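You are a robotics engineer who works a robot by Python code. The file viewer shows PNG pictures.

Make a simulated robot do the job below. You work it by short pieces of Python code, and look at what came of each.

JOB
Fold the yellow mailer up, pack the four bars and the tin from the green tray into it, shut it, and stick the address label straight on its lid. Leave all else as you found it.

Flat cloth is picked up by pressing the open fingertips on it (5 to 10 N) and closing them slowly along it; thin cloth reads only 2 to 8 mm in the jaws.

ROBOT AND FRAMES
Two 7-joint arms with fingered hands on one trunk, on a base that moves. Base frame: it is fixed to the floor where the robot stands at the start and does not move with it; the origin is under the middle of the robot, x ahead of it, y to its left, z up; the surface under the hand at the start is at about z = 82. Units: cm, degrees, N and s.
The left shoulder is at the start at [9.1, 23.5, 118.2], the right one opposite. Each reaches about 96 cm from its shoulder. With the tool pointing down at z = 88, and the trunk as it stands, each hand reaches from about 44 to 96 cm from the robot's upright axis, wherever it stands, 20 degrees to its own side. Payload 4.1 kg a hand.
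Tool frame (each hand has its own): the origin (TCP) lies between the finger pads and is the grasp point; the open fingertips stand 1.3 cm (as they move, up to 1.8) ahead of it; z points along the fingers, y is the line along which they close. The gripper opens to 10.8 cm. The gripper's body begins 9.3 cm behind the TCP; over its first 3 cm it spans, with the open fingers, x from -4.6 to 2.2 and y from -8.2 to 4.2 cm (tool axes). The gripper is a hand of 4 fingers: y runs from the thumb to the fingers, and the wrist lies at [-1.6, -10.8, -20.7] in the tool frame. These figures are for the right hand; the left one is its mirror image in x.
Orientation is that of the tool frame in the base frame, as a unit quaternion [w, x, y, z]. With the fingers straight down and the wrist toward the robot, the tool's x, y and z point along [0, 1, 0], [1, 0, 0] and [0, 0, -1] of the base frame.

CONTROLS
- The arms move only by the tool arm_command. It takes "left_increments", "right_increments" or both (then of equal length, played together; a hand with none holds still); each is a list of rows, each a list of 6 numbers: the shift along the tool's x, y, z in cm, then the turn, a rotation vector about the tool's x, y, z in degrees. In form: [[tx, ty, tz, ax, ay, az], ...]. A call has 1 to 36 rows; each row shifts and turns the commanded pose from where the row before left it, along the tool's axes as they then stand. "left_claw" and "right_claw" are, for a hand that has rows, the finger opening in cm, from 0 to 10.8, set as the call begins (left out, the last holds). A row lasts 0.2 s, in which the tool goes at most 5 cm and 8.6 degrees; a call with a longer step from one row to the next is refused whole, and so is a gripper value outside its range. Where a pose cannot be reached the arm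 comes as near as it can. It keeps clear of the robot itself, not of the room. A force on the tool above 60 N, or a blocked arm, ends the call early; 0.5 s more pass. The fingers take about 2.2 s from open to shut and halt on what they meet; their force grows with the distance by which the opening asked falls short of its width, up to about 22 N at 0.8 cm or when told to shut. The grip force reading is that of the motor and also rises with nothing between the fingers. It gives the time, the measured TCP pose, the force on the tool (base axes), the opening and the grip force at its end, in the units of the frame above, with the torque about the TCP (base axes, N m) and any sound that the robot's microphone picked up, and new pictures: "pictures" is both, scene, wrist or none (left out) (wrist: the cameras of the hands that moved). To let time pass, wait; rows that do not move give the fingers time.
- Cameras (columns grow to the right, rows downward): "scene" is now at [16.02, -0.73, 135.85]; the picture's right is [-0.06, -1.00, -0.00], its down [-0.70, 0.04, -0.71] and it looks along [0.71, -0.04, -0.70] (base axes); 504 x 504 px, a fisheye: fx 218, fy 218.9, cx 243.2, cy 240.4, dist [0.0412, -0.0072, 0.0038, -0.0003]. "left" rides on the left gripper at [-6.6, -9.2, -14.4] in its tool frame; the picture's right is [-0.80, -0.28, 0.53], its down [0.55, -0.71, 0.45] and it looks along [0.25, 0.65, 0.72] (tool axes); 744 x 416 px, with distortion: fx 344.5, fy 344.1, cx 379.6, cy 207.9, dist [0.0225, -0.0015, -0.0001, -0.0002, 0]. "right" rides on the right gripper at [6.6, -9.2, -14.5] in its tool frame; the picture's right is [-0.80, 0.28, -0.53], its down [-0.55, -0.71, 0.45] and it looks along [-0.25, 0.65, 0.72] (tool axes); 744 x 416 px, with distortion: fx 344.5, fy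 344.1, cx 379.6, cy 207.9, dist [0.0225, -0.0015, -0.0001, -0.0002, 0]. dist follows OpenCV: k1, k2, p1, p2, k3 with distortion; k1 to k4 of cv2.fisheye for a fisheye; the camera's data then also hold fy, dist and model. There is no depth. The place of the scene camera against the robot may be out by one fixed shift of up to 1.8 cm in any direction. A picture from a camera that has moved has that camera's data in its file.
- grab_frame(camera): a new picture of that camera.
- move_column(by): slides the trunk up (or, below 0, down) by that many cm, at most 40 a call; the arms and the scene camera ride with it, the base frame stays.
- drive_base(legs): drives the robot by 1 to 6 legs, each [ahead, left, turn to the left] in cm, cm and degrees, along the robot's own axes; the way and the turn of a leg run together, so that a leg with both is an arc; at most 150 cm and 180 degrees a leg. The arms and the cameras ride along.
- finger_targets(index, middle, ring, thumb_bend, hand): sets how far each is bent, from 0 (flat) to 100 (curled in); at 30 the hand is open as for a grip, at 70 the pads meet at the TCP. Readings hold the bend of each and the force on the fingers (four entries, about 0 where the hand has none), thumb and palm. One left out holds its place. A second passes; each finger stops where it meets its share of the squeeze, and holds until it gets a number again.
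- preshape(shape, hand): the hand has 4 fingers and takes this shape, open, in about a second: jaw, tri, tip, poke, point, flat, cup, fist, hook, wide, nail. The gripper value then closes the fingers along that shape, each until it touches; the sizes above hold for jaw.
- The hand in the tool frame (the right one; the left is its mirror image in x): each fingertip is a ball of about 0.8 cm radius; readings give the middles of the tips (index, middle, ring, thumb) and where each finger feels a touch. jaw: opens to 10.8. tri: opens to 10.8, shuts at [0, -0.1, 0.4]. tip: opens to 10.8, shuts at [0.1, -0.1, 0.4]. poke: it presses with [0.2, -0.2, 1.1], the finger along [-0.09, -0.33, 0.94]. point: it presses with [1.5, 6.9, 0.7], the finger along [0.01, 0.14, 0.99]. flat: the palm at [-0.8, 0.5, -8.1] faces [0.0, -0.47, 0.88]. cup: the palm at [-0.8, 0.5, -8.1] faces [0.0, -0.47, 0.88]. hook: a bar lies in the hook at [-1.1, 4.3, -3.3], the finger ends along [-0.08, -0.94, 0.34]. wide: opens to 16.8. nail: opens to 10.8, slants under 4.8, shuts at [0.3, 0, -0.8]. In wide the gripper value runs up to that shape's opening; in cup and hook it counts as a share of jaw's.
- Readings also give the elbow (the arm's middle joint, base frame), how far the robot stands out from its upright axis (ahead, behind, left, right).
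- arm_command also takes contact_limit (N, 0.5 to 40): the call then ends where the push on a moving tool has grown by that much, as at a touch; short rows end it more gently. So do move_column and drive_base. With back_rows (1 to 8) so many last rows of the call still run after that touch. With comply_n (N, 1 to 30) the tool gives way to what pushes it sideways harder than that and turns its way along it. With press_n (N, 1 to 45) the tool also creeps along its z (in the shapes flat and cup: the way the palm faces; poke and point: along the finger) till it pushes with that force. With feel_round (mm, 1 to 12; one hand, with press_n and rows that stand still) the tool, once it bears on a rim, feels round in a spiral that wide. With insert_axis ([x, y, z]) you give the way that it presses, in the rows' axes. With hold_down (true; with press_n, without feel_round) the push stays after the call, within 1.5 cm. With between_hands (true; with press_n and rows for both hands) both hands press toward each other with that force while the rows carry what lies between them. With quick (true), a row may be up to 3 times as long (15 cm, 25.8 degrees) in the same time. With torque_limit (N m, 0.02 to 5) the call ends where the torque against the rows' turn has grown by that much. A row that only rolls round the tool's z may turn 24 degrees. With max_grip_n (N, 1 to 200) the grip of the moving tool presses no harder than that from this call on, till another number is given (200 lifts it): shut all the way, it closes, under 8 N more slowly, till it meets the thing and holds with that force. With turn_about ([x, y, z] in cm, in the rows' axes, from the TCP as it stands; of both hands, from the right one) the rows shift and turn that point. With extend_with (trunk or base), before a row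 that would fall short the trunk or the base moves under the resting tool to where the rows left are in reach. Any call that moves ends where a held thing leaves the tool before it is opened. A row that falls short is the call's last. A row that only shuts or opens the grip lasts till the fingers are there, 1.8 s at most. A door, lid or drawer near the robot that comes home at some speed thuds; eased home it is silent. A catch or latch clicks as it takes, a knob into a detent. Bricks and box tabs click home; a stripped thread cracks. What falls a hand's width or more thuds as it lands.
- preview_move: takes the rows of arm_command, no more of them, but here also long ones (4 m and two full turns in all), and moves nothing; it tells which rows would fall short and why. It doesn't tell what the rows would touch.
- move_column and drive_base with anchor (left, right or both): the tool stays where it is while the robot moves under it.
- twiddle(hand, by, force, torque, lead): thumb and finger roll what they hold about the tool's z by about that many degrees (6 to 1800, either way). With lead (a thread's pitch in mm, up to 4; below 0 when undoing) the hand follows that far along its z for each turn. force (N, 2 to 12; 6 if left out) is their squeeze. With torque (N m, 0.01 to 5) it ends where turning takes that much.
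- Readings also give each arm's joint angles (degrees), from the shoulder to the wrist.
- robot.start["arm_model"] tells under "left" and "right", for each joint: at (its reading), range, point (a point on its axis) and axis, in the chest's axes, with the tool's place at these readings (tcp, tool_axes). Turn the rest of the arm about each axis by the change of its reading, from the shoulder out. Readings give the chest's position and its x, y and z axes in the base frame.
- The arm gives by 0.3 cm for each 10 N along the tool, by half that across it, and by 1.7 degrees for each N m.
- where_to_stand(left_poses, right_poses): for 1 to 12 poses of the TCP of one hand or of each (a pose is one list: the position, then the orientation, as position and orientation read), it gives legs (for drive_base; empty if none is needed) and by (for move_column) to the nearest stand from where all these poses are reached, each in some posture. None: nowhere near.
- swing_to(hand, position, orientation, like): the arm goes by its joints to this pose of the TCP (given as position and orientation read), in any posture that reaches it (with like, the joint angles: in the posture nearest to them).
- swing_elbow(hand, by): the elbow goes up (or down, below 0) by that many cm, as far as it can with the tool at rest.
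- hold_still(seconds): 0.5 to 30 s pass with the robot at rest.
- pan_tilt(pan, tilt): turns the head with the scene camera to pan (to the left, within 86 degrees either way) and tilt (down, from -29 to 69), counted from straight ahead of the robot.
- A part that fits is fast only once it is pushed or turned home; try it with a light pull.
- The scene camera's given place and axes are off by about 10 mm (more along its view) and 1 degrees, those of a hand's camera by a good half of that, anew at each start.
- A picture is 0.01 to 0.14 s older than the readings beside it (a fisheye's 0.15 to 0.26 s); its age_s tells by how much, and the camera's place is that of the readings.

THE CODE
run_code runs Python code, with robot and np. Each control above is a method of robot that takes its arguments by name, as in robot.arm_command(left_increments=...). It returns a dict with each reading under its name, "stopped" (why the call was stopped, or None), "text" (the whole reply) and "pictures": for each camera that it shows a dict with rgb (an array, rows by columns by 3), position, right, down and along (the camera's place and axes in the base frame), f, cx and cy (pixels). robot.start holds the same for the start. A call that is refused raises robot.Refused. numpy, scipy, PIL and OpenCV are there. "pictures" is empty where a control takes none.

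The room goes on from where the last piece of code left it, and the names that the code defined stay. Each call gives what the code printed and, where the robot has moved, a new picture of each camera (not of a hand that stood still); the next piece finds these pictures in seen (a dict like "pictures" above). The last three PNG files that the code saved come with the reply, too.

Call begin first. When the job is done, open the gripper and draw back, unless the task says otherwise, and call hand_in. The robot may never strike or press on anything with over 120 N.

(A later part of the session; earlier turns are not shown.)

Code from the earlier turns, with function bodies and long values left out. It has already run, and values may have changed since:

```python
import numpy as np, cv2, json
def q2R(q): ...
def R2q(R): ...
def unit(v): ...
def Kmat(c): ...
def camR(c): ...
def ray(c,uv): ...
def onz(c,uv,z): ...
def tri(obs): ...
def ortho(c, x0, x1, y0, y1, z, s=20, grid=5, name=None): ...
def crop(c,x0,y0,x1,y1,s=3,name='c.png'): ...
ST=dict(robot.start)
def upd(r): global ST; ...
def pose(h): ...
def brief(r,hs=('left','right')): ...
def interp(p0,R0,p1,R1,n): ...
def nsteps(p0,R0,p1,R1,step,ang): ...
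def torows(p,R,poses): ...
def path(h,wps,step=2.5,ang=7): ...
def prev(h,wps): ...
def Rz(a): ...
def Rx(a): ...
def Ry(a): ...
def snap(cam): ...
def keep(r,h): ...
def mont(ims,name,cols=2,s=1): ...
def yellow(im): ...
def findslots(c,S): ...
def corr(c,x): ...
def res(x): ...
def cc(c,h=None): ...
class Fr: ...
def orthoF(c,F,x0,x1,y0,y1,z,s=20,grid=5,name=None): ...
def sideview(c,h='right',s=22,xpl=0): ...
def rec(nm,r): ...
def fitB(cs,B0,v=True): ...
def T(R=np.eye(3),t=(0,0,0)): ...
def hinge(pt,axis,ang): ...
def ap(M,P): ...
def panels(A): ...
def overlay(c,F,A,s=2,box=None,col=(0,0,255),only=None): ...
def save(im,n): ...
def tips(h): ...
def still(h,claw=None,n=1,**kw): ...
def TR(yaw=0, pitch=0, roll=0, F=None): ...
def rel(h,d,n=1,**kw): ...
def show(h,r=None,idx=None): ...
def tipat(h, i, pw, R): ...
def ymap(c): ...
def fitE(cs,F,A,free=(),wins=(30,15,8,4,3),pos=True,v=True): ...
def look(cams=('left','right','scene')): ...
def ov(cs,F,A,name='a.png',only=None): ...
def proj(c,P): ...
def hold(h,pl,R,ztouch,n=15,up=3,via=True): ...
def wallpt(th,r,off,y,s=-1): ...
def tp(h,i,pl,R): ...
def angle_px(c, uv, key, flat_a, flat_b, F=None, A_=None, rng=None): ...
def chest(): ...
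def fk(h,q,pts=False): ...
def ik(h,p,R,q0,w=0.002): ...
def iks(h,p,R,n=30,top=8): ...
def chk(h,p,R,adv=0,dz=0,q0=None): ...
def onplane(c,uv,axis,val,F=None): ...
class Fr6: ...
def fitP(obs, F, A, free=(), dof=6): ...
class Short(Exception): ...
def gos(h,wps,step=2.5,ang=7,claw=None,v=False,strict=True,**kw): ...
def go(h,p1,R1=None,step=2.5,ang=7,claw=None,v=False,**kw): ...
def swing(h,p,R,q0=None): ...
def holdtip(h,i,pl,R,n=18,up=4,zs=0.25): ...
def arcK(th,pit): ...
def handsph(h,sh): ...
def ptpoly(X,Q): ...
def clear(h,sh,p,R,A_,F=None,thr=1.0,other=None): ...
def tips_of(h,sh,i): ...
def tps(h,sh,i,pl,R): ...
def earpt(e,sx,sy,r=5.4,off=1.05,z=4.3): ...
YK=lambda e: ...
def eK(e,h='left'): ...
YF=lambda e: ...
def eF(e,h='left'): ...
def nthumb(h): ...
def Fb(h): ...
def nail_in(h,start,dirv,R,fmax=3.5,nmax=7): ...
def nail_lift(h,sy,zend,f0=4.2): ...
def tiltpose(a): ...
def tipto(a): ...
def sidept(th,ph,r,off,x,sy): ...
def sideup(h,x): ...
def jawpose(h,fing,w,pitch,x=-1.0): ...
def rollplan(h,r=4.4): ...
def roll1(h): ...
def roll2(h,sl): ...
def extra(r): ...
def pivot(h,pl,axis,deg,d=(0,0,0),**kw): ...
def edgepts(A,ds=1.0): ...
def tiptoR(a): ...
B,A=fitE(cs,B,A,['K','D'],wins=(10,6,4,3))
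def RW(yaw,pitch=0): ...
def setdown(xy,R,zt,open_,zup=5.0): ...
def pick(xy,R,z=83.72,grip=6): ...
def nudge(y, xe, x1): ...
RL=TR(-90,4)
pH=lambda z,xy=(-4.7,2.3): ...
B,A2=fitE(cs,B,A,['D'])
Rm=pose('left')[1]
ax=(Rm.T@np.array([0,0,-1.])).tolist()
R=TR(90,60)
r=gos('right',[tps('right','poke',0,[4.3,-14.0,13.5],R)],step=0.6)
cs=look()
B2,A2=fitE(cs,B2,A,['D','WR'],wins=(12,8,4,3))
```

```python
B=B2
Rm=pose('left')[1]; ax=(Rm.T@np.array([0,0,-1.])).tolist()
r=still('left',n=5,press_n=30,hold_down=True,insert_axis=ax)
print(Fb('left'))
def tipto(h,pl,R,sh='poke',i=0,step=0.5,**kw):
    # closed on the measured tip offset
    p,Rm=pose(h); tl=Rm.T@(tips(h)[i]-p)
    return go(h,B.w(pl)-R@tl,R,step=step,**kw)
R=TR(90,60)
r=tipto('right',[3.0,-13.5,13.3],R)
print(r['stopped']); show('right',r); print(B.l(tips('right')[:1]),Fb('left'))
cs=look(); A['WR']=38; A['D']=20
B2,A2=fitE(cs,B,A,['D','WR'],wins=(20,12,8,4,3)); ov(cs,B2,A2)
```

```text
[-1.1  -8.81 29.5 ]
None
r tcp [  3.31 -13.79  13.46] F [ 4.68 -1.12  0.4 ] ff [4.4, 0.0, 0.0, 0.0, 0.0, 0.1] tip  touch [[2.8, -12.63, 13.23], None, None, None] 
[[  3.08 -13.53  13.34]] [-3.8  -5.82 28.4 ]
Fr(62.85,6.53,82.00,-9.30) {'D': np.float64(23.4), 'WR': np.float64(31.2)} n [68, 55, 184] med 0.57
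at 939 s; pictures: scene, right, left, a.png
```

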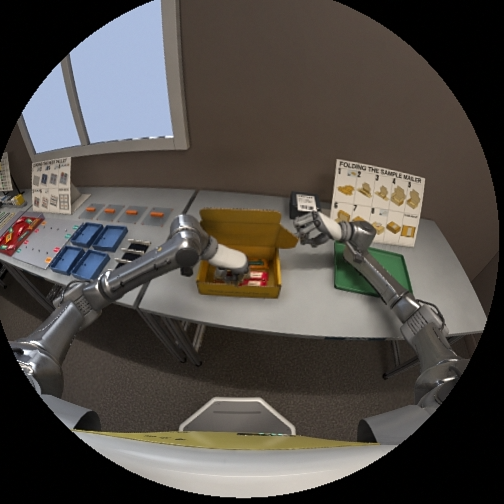

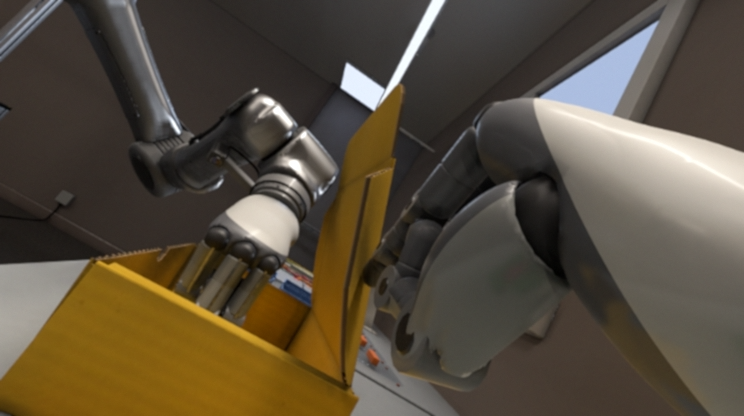

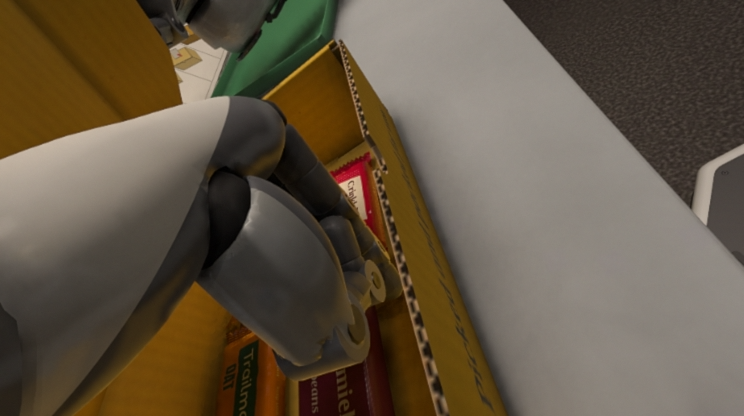

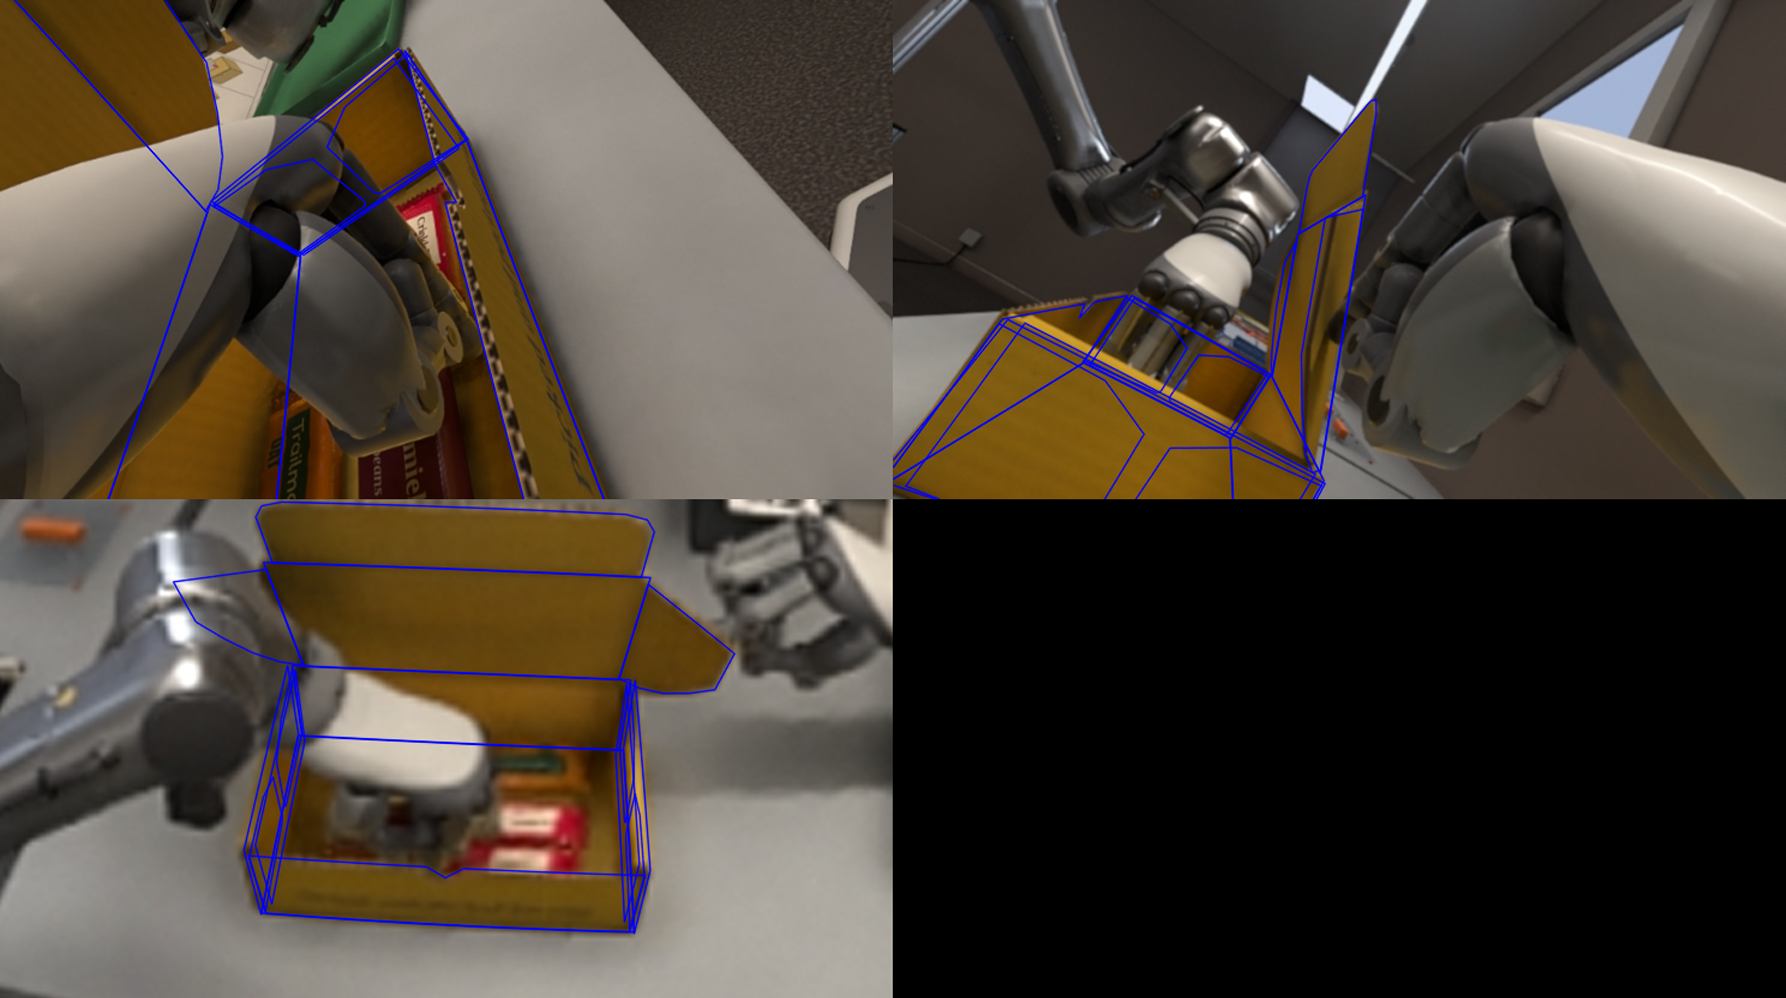

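```python
print(B2.l(tips('left')[:1]),B2.l(tips('right')[:1]))
show('left',r)
B=B2
r=rel('left',[0,-0.25,0],2,press_n=28,hold_down=True)
r=robot.hold_still(seconds=0.6); upd(r)
print(Fb('left'),Fb('right'),r.get('left_mean force'),B.l(tips('left')[:1]))
cs=look(); A['WR']=31; A['D']=23
B2,A2=fitE(cs,B,A,['D','WR'],wins=(12,8,4,3)); ov(cs,B2,A2)
```

```text
[[-4.78  2.36  1.19]] [[  3.77 -13.97  13.34]]
l tcp [-4.3   1.83  0.98] F [-3.8  -5.82 28.4 ] ff [28.5, 0.0, 0.1, 0.0, 0.1, 0.1] tip  touch [[-5.13, 2.95, 0.33], None, None, None] 
[ 0.59 -1.73 27.4 ] [ 4.01 -1.57  0.  ] [-1.99, -1.67, 26.37] [[-4.59  2.1   1.29]]
Fr(62.80,6.52,82.00,-9.25) {'D': np.float64(23.5), 'WR': np.float64(32.6)} n [68, 67, 183] med 0.65
at 940 s; pictures: scene, a.png
```

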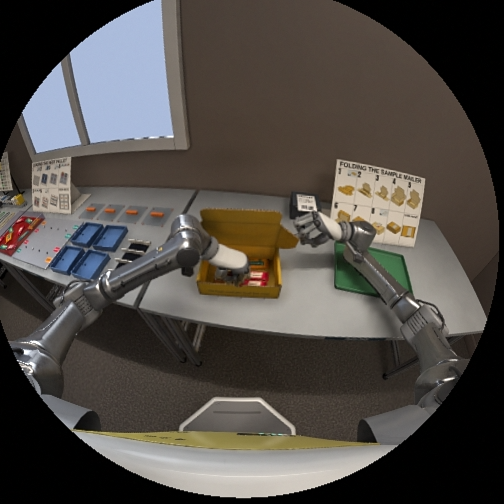

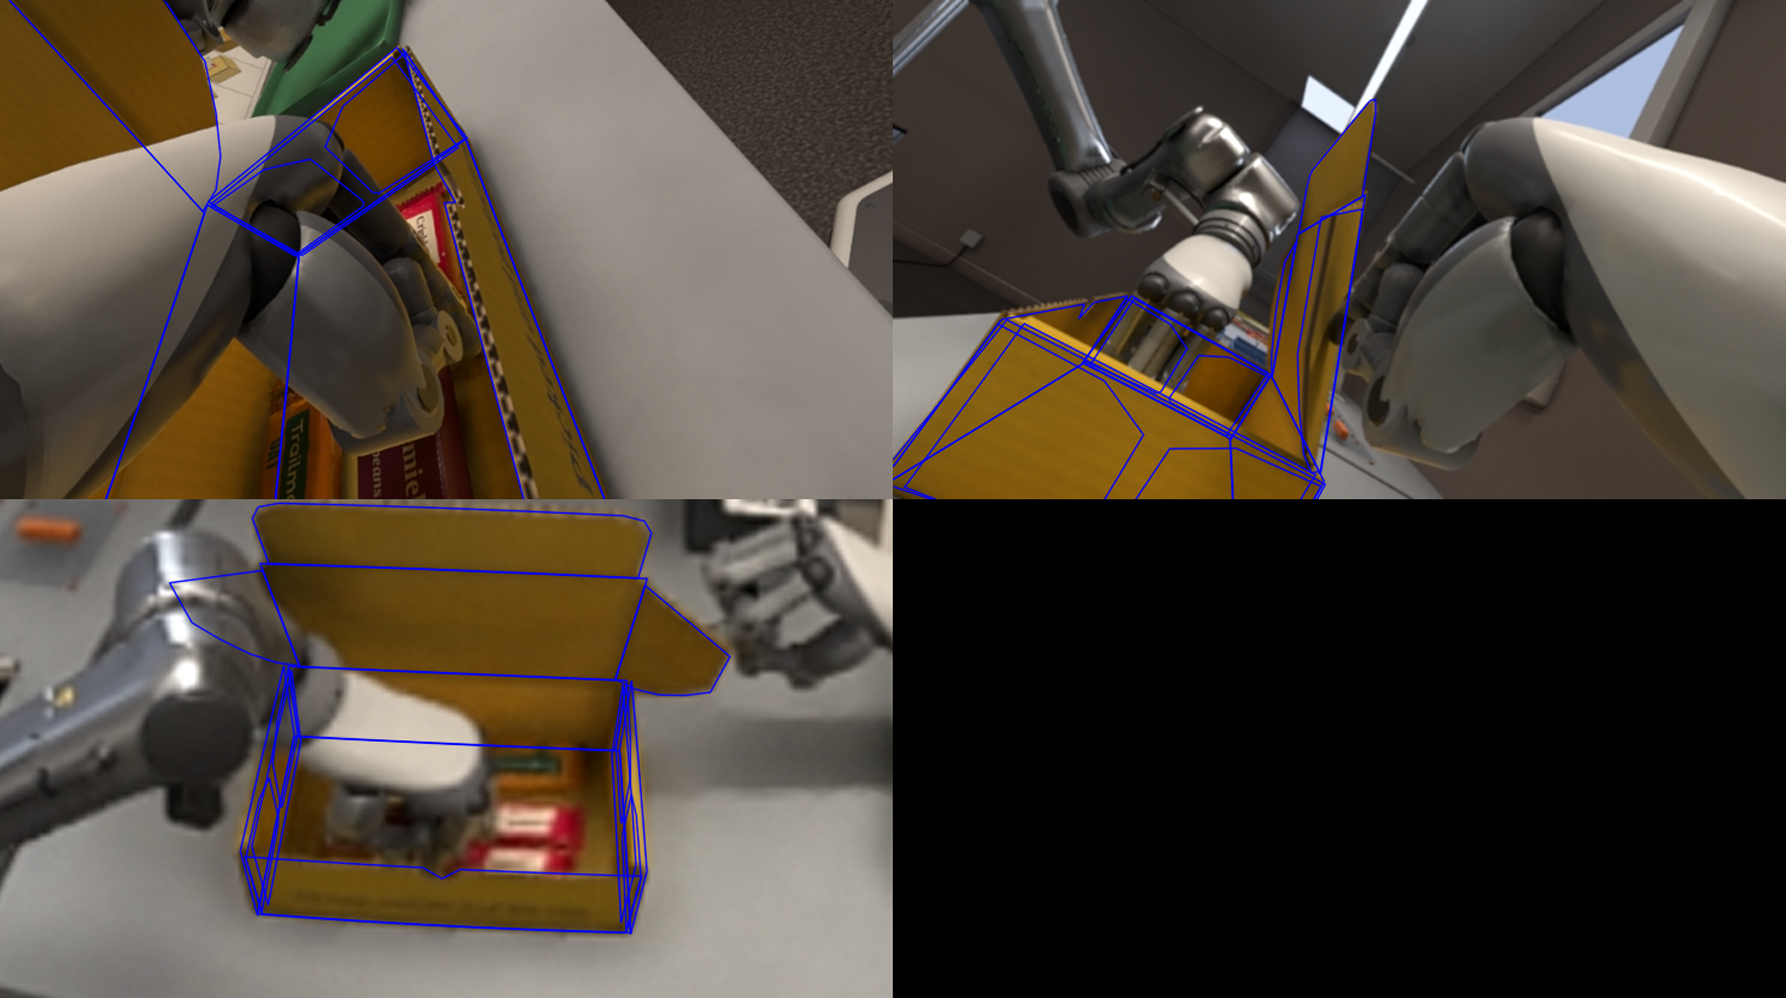

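```python
B=B2; R=TR(90,60)
def wstate(h,D,W,sg):
    pl=B.l(tips(h)[:1])[0]; d=np.radians(D); w=np.radians(W)
    a=7.6-pl[0]; b=pl[2]-7.2
    s=b*np.cos(d)+a*np.sin(d); u=a*np.cos(d)-b*np.sin(d); v=sg*pl[1]-10.5
    print('s %.1f u %.1f v %.1f rho %.1f off %.1f'%(s,u,v,u*np.sin(w)+v*np.cos(w),-u*np.cos(w)+v*np.sin(w)))
r=tipto('right',[2.3,-13.9,13.2],R); show('right',r)
r=tipto('right',[2.4,-12.7,13.3],TR(85,60)); show('right',r); print(Fb('left'))
cs=look(); A['WR']=70; A['D']=10
B2,A2=fitE(cs,B,A,['D','WR'],wins=(25,12,8,4,3)); ov(cs,B2,A2)
wstate('right',A2['D'],A2['WR'],-1)
```

```text
r tcp [  2.48 -14.46  13.37] F [ 6.33 -4.03  0.9 ] ff [7.1, 0.1, 0.0, 0.0, 0.1, 0.0] tip  touch [[2.04, -13.04, 13.34], None, None, None] 
r tcp [  2.68 -13.55  13.44] F [  5.11 -10.21   2.8 ] ff [11.3, 0.0, 0.1, 0.0, 0.0, 0.1] tip  touch [[2.29, -12.26, 13.33], None, None, None] 
[-4.15 -2.5  27.6 ]
Fr(62.70,6.68,82.00,-10.22) {'D': np.float64(30.5), 'WR': np.float64(37.0)} n [71, 29, 161] med 0.58
s 7.9 u 1.2 v 2.7 rho 2.9 off 0.7
at 943 s; pictures: scene, right, a.png
```

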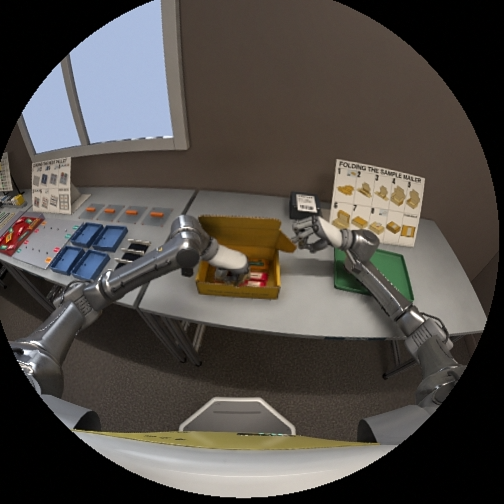

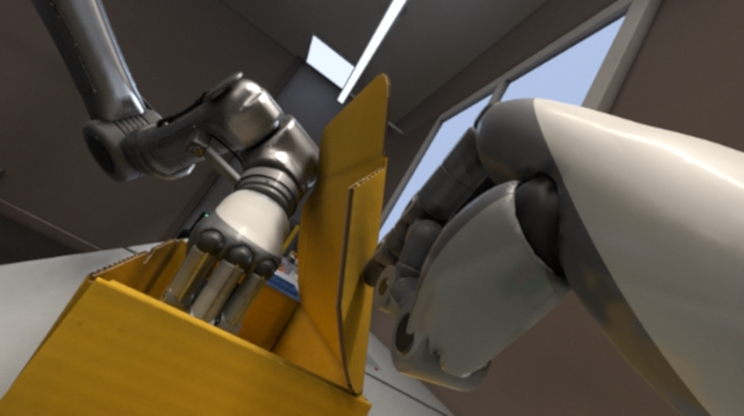

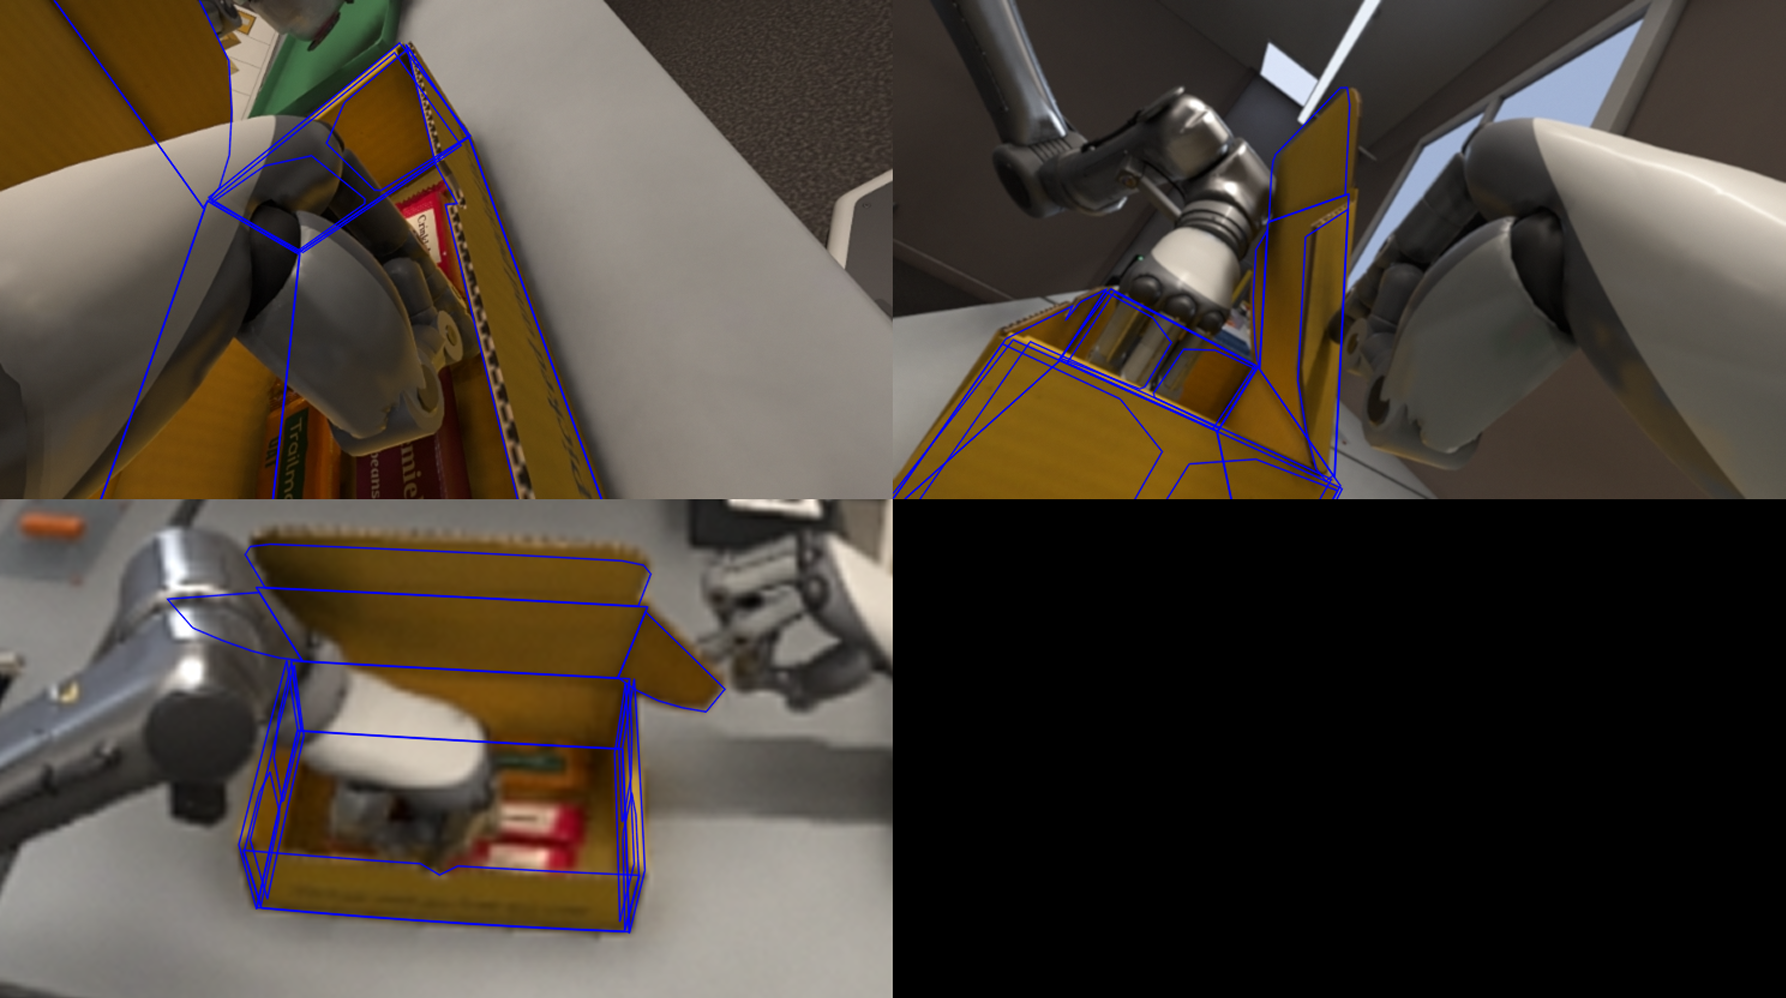

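```python
B=B2
r=tipto('right',[4.5,-14.2,13.4],TR(88,60),step=0.7); show('right',r)
r=tipto('right',[9.5,-15,13.5],TR(90,60),step=1)
r=tipto('right',[9.5,-22,14.5],TR(90,60),step=2)
r=rel('left',[0,0,0.8],3)
r=rel('left',[0,0,2],2)
cs=look(); A['WR']=10; A['D']=0
B2,A2=fitE(cs,B,A,['D','WR','WL','T'],wins=(25,12,8,4,3)); ov(cs,B2,A2)
```

```text
r tcp [  4.42 -13.86  13.28] F [ 1.86 -0.17  1.8 ] ff [1.7, 0.0, 0.1, 0.0, 0.0, 0.0] tip  touch [[3.73, -12.88, 13.47], None, None, None] 
Fr(62.77,6.69,82.00,-10.39) {'D': np.float64(13.4), 'WR': np.float64(21.4), 'WL': np.float64(-54.2), 'T': np.float64(3.3)} n [70, 63, 190] med 0.41
at 949 s; pictures: scene, right, left, a.png
```

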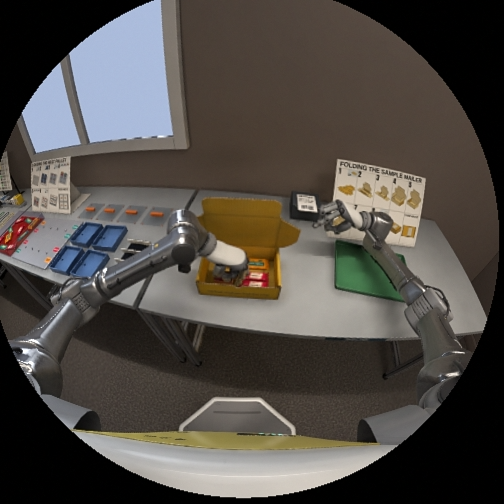

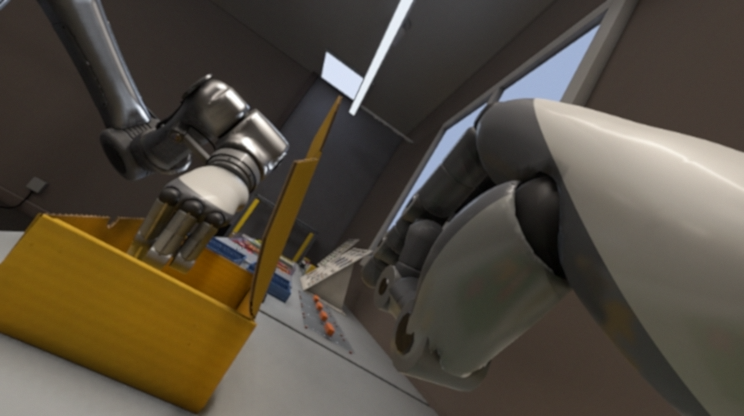

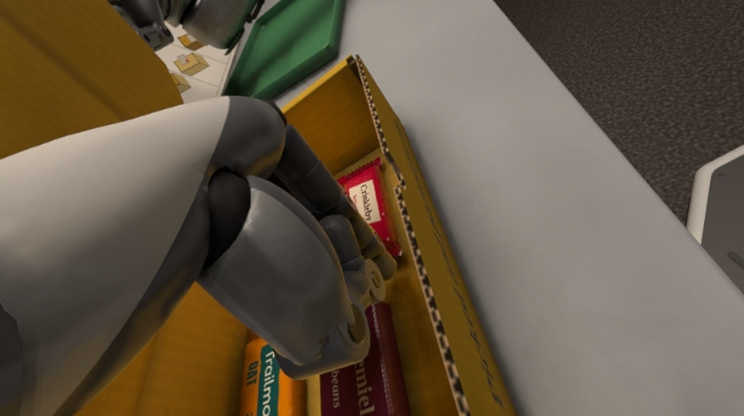

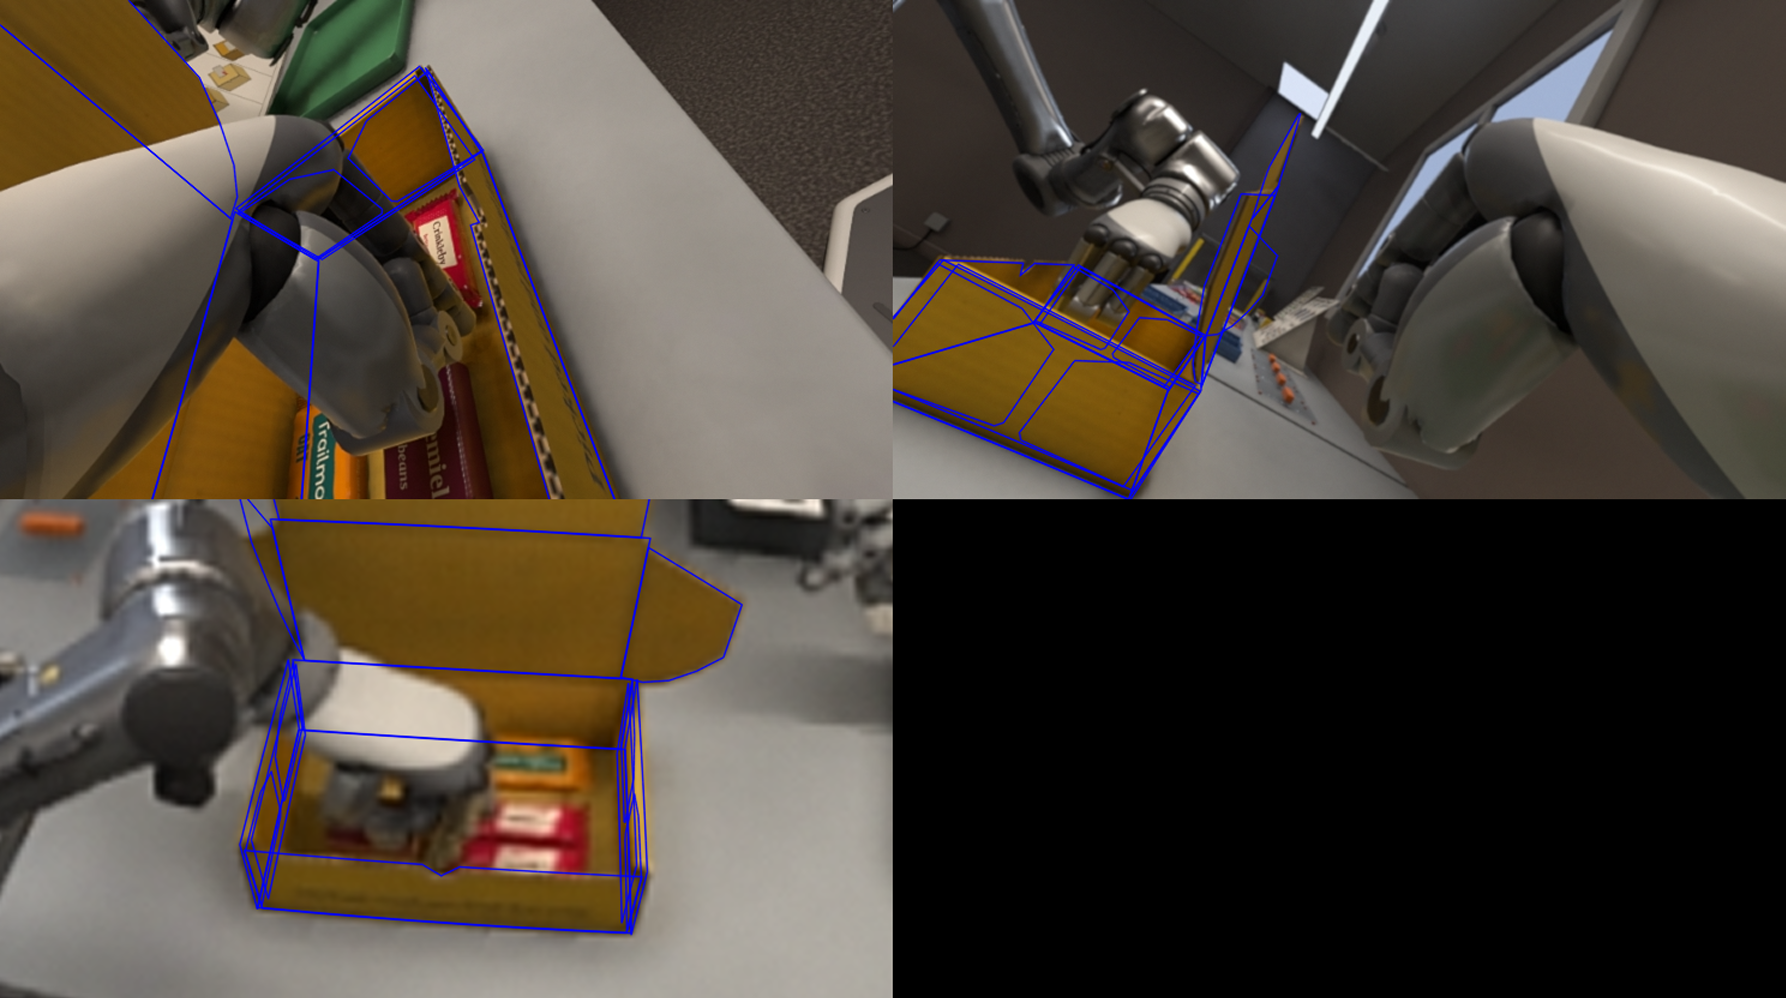

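```python
B=B2; A.update(D=13.4,WR=21.4,WL=0,T=1)
def RF(h,toe,down,lean=0):
    # flat hand beside the box: fingers forward(-down), pads facing inward
    sg=1 if h=='right' else -1
    t=np.radians(toe)*sg; d=np.radians(down)
    f=np.array([np.cos(d)*np.cos(t),np.cos(d)*np.sin(t),-np.sin(d)]); n=sg*np.array([-np.sin(t),np.cos(t),0])
    a=np.radians(28.1)
    y=np.cos(a)*f-np.sin(a)*n; z=np.sin(a)*f+np.cos(a)*n
    return Rz(B.yaw if hasattr(B,'yaw') else 0)@np.c_[np.cross(y,z),y,z]
print(vars(B))
```

```text
{'o': array([62.77,  6.69, 82.  ]), 'a': np.float64(-10.394236897945593), 'R': array([[ 0.98,  0.18,  0.  ],
       [-0.18,  0.98, -0.  ],
       [-0.  ,  0.  ,  1.  ]])}
at 949 s; pictures: none, as the robot has not moved
```

```python
def RF(h,toe,down):
    sg=1 if h=='right' else -1
    t=np.radians(toe)*sg; d=np.radians(down)
    f=np.array([np.cos(d)*np.cos(t),np.cos(d)*np.sin(t),-np.sin(d)]); n=sg*np.array([-np.sin(t),np.cos(t),0])
    a=np.radians(28.1)
    y=np.cos(a)*f-np.sin(a)*n; z=np.sin(a)*f+np.cos(a)*n
    return B.R@np.c_[np.cross(y,z),y,z]
for h,sg in (('right',-1),('left',1)):
  for down in (15,35,50):
    for pl,toe in [((7.5,17,15),0),((3,9.3,15),15)]:
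        R=RF(h,toe,down); p=tps(h,'flat',1,[pl[0],sg*pl[1],pl[2]],R)[0]
        print(h,down,pl,chk(h,p,R))
X,nm=handsph('right','flat'); a=np.radians(28.1)
for x,n_ in zip(X,nm): print(n_,'x %.1f f %.1f n %.1f r %.1f'%(x[0],x[1]*np.cos(a)+x[2]*np.sin(a),-x[1]*np.sin(a)+x[2]*np.cos(a),x[3]),end=' | ')
```

```text
right 15 (7.5, 17, 15) e=0.0 m=4 q=[  8  31 -32 140  -6 -58 132] elbow=[ 17 -29  84] wrist=[ 39 -12 104]
right 15 (3, 9.3, 15) e=0.0 m=0 q=[ 12  44 -45 144  -5 -50 141] elbow=[ 19 -35  89] wrist=[ 37 -11 104]
right 35 (7.5, 17, 15) e=0.2 m=0 q=[ 39  63 -53 144  17 -66 172] elbow=[ 28 -43 105] wrist=[ 43 -13 113]
right 35 (3, 9.3, 15) e=1.9 m=0 q=[ 48  67 -67 144  15 -48 172] elbow=[ 30 -43 110] wrist=[ 43 -12 112]
right 50 (7.5, 17, 15) e=0.0 m=0 q=[ 51  67 -50 141  46 -68 172] elbow=[ 31 -43 111] wrist=[ 48 -14 118]
right 50 (3, 9.3, 15) e=0.0 m=0 q=[  34   26  -20  144   48 -104  140] elbow=[ 34 -26  90] wrist=[ 46 -10 119]
left 15 (7.5, 17, 15) e=0.0 m=4 q=[  9 -19   0 139  18 -80  68] elbow=[23 24 82] wrist=[ 47  33 104]
left 15 (3, 9.3, 15) e=0.0 m=0 q=[  6  19 -25 144  25 -61  99] elbow=[25 48 81] wrist=[ 45  33 104]
left 35 (7.5, 17, 15) e=0.0 m=5 q=[ 24  18 -17 139  26 -91 120] elbow=[36 45 85] wrist=[ 51  32 113]
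left 35 (3, 9.3, 15) e=0.0 m=0 q=[ 49  63 -63 144  25 -50 162] elbow=[ 43  64 108] wrist=[ 49  31 113]
left 50 (7.5, 17, 15) e=0.0 m=0 q=[  35    7   -6  132   33 -115  120] elbow=[42 37 88] wrist=[ 56  31 118]
left 50 (3, 9.3, 15) e=0.0 m=2 q=[  34   12  -12  138   47 -113  124] elbow=[42 39 88] wrist=[ 53  29 118]
i1 x 1.2 f -1.4 n -9.6 r 1.1 | i1 x 1.2 f -0.5 n -9.4 r 1.0 | i1 x 1.2 f 0.3 n -9.2 r 1.0 | i1 x 1.2 f 1.1 n -9.0 r 1.0 | i1 x 1.2 f 2.0 n -8.9 r 1.0 | i1 x 1.2 f 2.8 n -8.7 r 0.9 | i1 x 1.2 f 3.6 n -8.5 r 0.9 | i2 x 1.2 f 3.6 n -8.5 r 0.9 | i2 x 1.3 f 4.5 n -8.3 r 0.9 | i2 x 1.3 f 5.4 n -8.0 r 0.9 | i2 x 1.3 f 6.3 n -7.8 r 0.8 | i3 x 1.3 f 6.3 n -7.8 r 0.8 | i3 x 1.3 f 7.1 n -7.5 r 0.8 | i3 x 1.3 f 7.9 n -7.3 r 0.8 | m1 x -1.0 f -1.4 n -9.6 r 1.1 | m1 x -1.0 f -0.6 n -9.4 r 1.0 | m1 x -1.0 f 0.2 n -9.3 r 1.0 | m1 x -1.0 f 1.0 n -9.1 r 1.0 | m1 x -1.0 f 1.8 n -9.0 r 1.0 | m1 x -1.0 f 2.6 n -8.8 r 0.9 | m1 x -1.0 f 3.4 n -8.6 r 0.9 | m1 x -1.1 f 4.2 n -8.5 r 0.9 | m2 x -1.1 f 4.2 n -8.5 r 0.9 | m2 x -1.1 f 5.2 n -8.2 r 0.9 | m2 x -1.1 f 6.2 n -8.0 r 0.9 | m2 x -1.1 f 7.2 n -7.7 r 0.8 | m3 x -1.1 f 7.2 n -7.7 r 0.8 | m3 x -1.1 f 8.2 n -7.4 r 0.8 | m3 x -1.1 f 9.2 n -7.2 r 0.8 | r1 x -3.1 f -1.4 n -9.6 r 1.1 | r1 x -3.1 f -0.5 n -9.4 r 1.0 | r1 x -3.2 f 0.3 n -9.2 r 1.0 | r1 x -3.2 f 1.1 n -9.0 r 1.0 | r1 x -3.2 f 2.0 n -8.9 r 1.0 | r1 x -3.3 f 2.8 n -8.7 r 0.9 | r1 x -3.3 f 3.6 n -8.5 r 0.9 | r2 x -3.3 f 3.6 n -8.5 r 0.9 | r2 x -3.3 f 4.6 n -8.2 r 0.9 | r2 x -3.4 f 5.5 n -8.0 r 0.9 | r2 x -3.4 f 6.4 n -7.7 r 0.8 | r3 x -3.4 f 6.4 n -7.7 r 0.8 | r3 x -3.5 f 7.3 n -7.5 r 0.8 | r3 x -3.5 f 8.1 n -7.2 r 0.8 | t1 x 0.5 f -7.5 n -7.7 r 1.6 | t1 x 0.6 f -6.7 n -7.4 r 1.6 | t1 x 0.6 f -5.9 n -7.2 r 1.5 | t1 x 0.7 f -5.1 n -6.9 r 1.5 | t1 x 0.7 f -4.3 n -6.7 r 1.4 | t1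 x 0.8 f -3.4 n -6.4 r 1.4 | t1 x 0.8 f -2.6 n -6.2 r 1.3 | t2 x 0.8 f -2.6 n -6.2 r 1.1 | t2 x 0.9 f -1.8 n -5.9 r 1.1 | t2 x 1.0 f -1.0 n -5.6 r 1.0 | t2 x 1.1 f -0.1 n -5.3 r 1.0 | t2 x 1.1 f 0.7 n -5.0 r 0.9 | t3 x 1.1 f 0.7 n -5.0 r 0.9 | t3 x 1.2 f 1.6 n -5.1 r 0.9 | t3 x 1.2 f 2.4 n -5.1 r 0.8 | t3 x 1.3 f 3.3 n -5.1 r 0.8 | palm x 1.0 f -2.3 n -9.6 r 1.4 | palm x 0.9 f -3.1 n -9.6 r 1.4 | palm x 0.9 f -3.9 n -9.6 r 1.5 | palm x 0.8 f -4.7 n -9.5 r 1.5 | palm x 0.7 f -5.5 n -9.5 r 1.5 | palm x 0.7 f -6.3 n -9.4 r 1.6 | palm x 0.6 f -7.1 n -9.4 r 1.6 | palm x 0.6 f -7.9 n -9.3 r 1.7 | palm x 0.5 f -8.7 n -9.3 r 1.7 | palm x 0.4 f -9.5 n -9.2 r 1.7 | palm x 0.4 f -10.3 n -9.2 r 1.8 | palm x 0.3 f -11.1 n -9.1 r 1.8 | palm x -1.3 f -2.3 n -9.6 r 1.4 | palm x -1.3 f -3.1 n -9.6 r 1.4 | palm x -1.3 f -3.9 n -9.6 r 1.5 | palm x -1.3 f -4.7 n -9.5 r 1.5 | palm x -1.3 f -5.5 n -9.5 r 1.5 | palm x -1.3 f -6.3 n -9.4 r 1.6 | palm x -1.3 f -7.1 n -9.4 r 1.6 | palm x -1.3 f -7.9 n -9.3 r 1.7 | palm x -1.3 f -8.7 n -9.3 r 1.7 | palm x -1.3 f -9.5 n -9.2 r 1.7 | palm x -1.3 f -10.3 n -9.2 r 1.8 | palm x -1.3 f -11.1 n -9.1 r 1.8 | palm x -3.6 f -2.3 n -9.6 r 1.4 | palm x -3.5 f -3.1 n -9.6 r 1.4 | palm x -3.5 f -3.9 n -9.6 r 1.5 | palm x -3.4 f -4.7 n -9.5 r 1.5 | palm x -3.4 f -5.5 n -9.5 r 1.5 | palm x -3.3 f -6.3 n -9.4 r 1.6 | palm x -3.2 f -7.1 n -9.4 r 1.6 | palm x -3.2 f -7.9 n -9.3 r 1.7 | palm x -3.1 f -8.7 n -9.3 r 1.7 | palm x -3.0 f -9.5 n -9.2 r 1.7 | palm x -3.0 f -10.3 n -9.2 r 1.8 | palm x -2.9 f -11.1 n -9.1 r 1.8 | ring x -1.6 f -12.7 n -10.0 r 3.2 | ring x -1.6 f -13.5 n -10.4 r 3.3 | ring x -1.6 f -14.2 n -10.7 r 3.4 | ring x -1.6 f -15.0 n -11.1 r 3.6 | ring x -1.6 f -15.8 n -11.5 r 3.7 | ring x -1.6 f -16.5 n -11.8 r 3.8 | wrist x -1.6 f -19.3 n -13.2 r 5.8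 | cam x 6.6 f -15.8 n -8.8 r 2.2 | cam x 5.8 f -15.9 n -9.1 r 2.1 | cam x 5.1 f -16.0 n -9.4 r 2.0 | cam x 4.3 f -16.1 n -9.7 r 1.9 | cam x 3.5 f -16.2 n -9.9 r 1.7 | cam x 2.8 f -16.3 n -10.2 r 1.6 | cam x 2.0 f -16.4 n -10.5 r 1.5 |
at 949 s; pictures: none, as the robot has not moved
```

```python
def holdfloor(h,xy,R,n=22):
    r=tipto(h,[xy[0],xy[1],2.0],R,step=1,contact_limit=3)
    r=tipto(h,[xy[0],xy[1],0.0],R,step=0.15,contact_limit=n-2)
    print(r['stopped'],Fb(h))
    r=still(h,n=3,press_n=n,hold_down=True)
    print(Fb(h),B.l(tips(h)[:1]),r.get(h+'_touch'))
    return r
RL=TR(-90,8)
r=holdfloor('left',(-4.6,2.3),RL)
R=TR(90,60)
print(clear('right','poke',tps('right','poke',0,[1.5,-8.3,21.5],R)[0],R,A,thr=2))
r=gos('right',[tps('right','poke',0,[1.5,-21,22],R),tps('right','poke',0,[1.5,-8.5,21.7],R)],step=2,contact_limit=3)
print(r['stopped'])
r=tipto('right',[15.0,-8.5,21.0],R,step=0.8,contact_limit=6)
print(r['stopped']); show('right',r); print(Fb('left'))
cs=look(); A['D']=-30
B2,A2=fitE(cs,B,A,['D','WR','T'],wins=(25,12,8,4,3)); ov(cs,B2,A2)
```

```text
stopped in row 14 (left hand): the force on the tool changed by as much as was asked; the commanded pose now lies on the row's line, as far along as the tool got [ 0.43 -0.12  2.8 ]
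[-2.75 -1.62 24.3 ] [[-4.37  2.2   1.08]] [[-0.5, 0.49, 1.22], None, None, None]
T:m1 -0.6,m2 -0.6,r2 0.5 | WR:t1 1.4,t2 1.6
None
None
r tcp [15.08 -8.66 21.12] F [-0.81  0.56  0.6 ] ff [1.6, 0.1, 0.0, 0.1, 0.1, 0.1] tip  touch [[15.45, -8.53, 20.51], None, None, None] 
[-1.09  1.53 22.4 ]
Fr(62.94,6.54,82.00,-9.67) {'D': np.float64(-26.3), 'WR': np.float64(11.3), 'T': np.float64(-3.4)} n [69, 49, 170] med 0.4
at 972 s; pictures: scene, right, left, a.png
```

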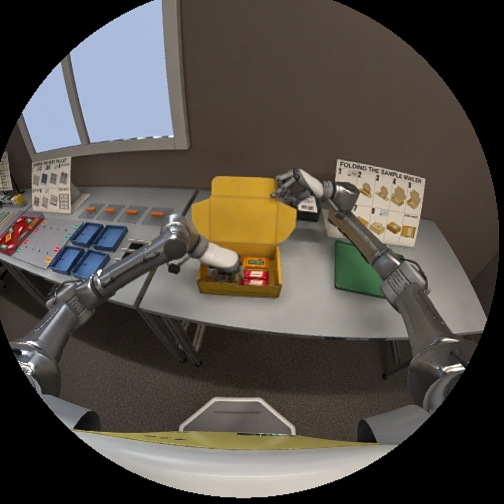

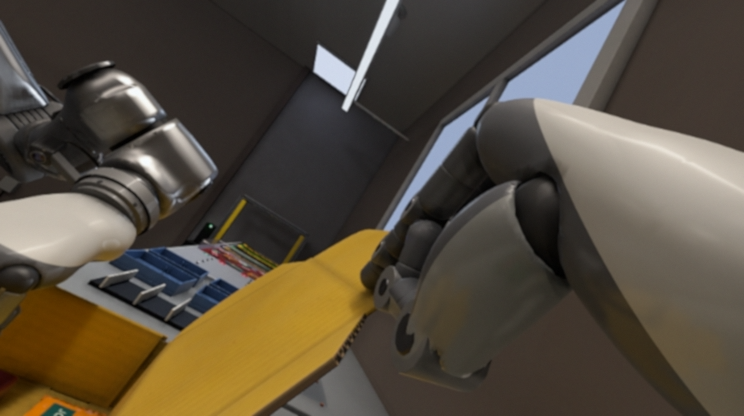

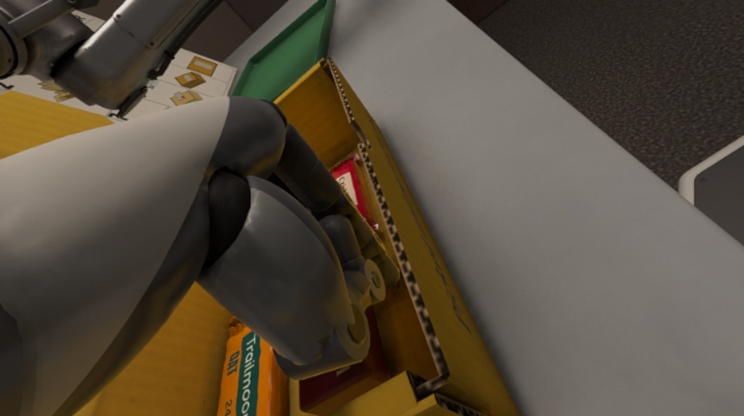

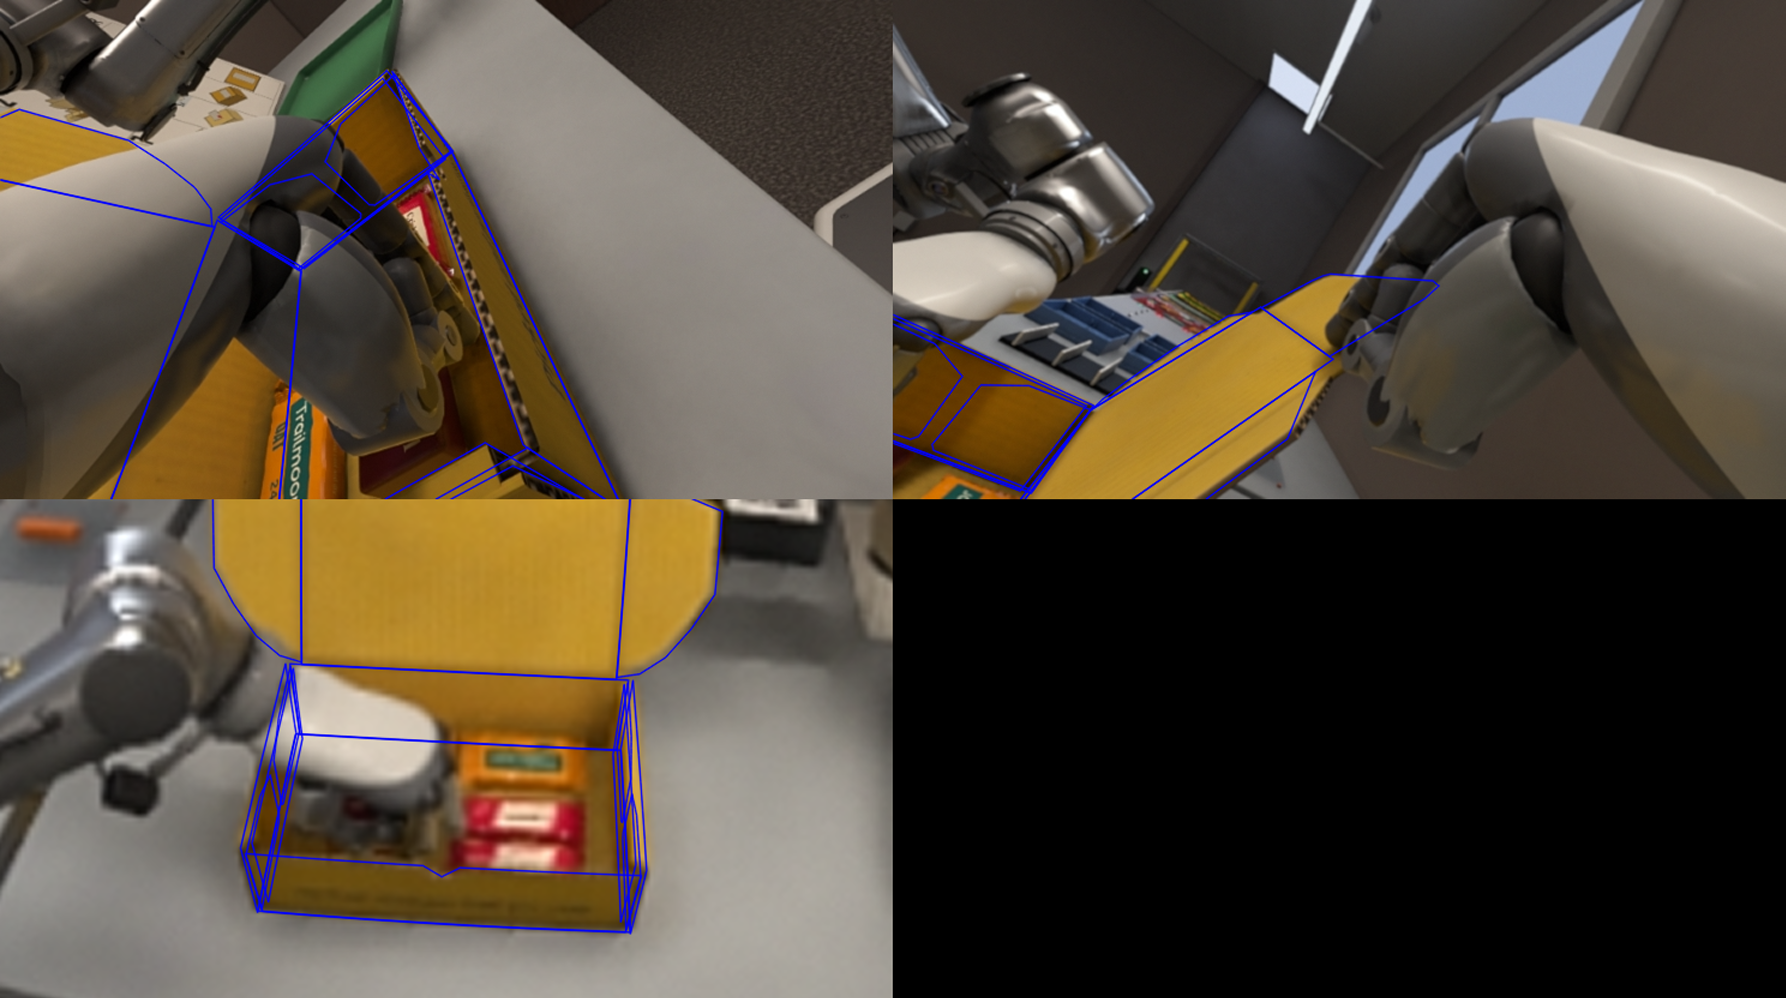

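```python
B=B2
r=tipto('right',[17.0,-8.5,20.0],R,step=0.8,contact_limit=6); show('right',r)
r=tipto('right',[8.0,-8.7,22.5],R,step=1.5)
r=gos('right',[tps('right','poke',0,[8,-21,22.5],R),tps('right','poke',0,[9,-22,14],R)],step=2)
cs=look(); A['D']=-10; A['WR']=15; A['T']=0
B2,A2=fitE(cs,B,A,['D','WR','T'],wins=(25,12,8,4,3)); ov(cs,B2,A2); print(Fb('left'))
```

```text
r tcp [17.25 -8.85 20.15] F [-0.56  0.31  1.4 ] ff [1.8, 0.0, 0.0, 0.0, 0.0, 0.0] tip  touch [[17.57, -8.3, 19.84], None, None, None] 
Fr(63.05,6.65,82.00,-9.62) {'D': np.float64(-16.4), 'WR': np.float64(8.7), 'T': np.float64(-2.2)} n [62, 129, 184] med 0.57
[ 0.67 -3.94 20.4 ]
at 978 s; pictures: scene, right, a.png
```

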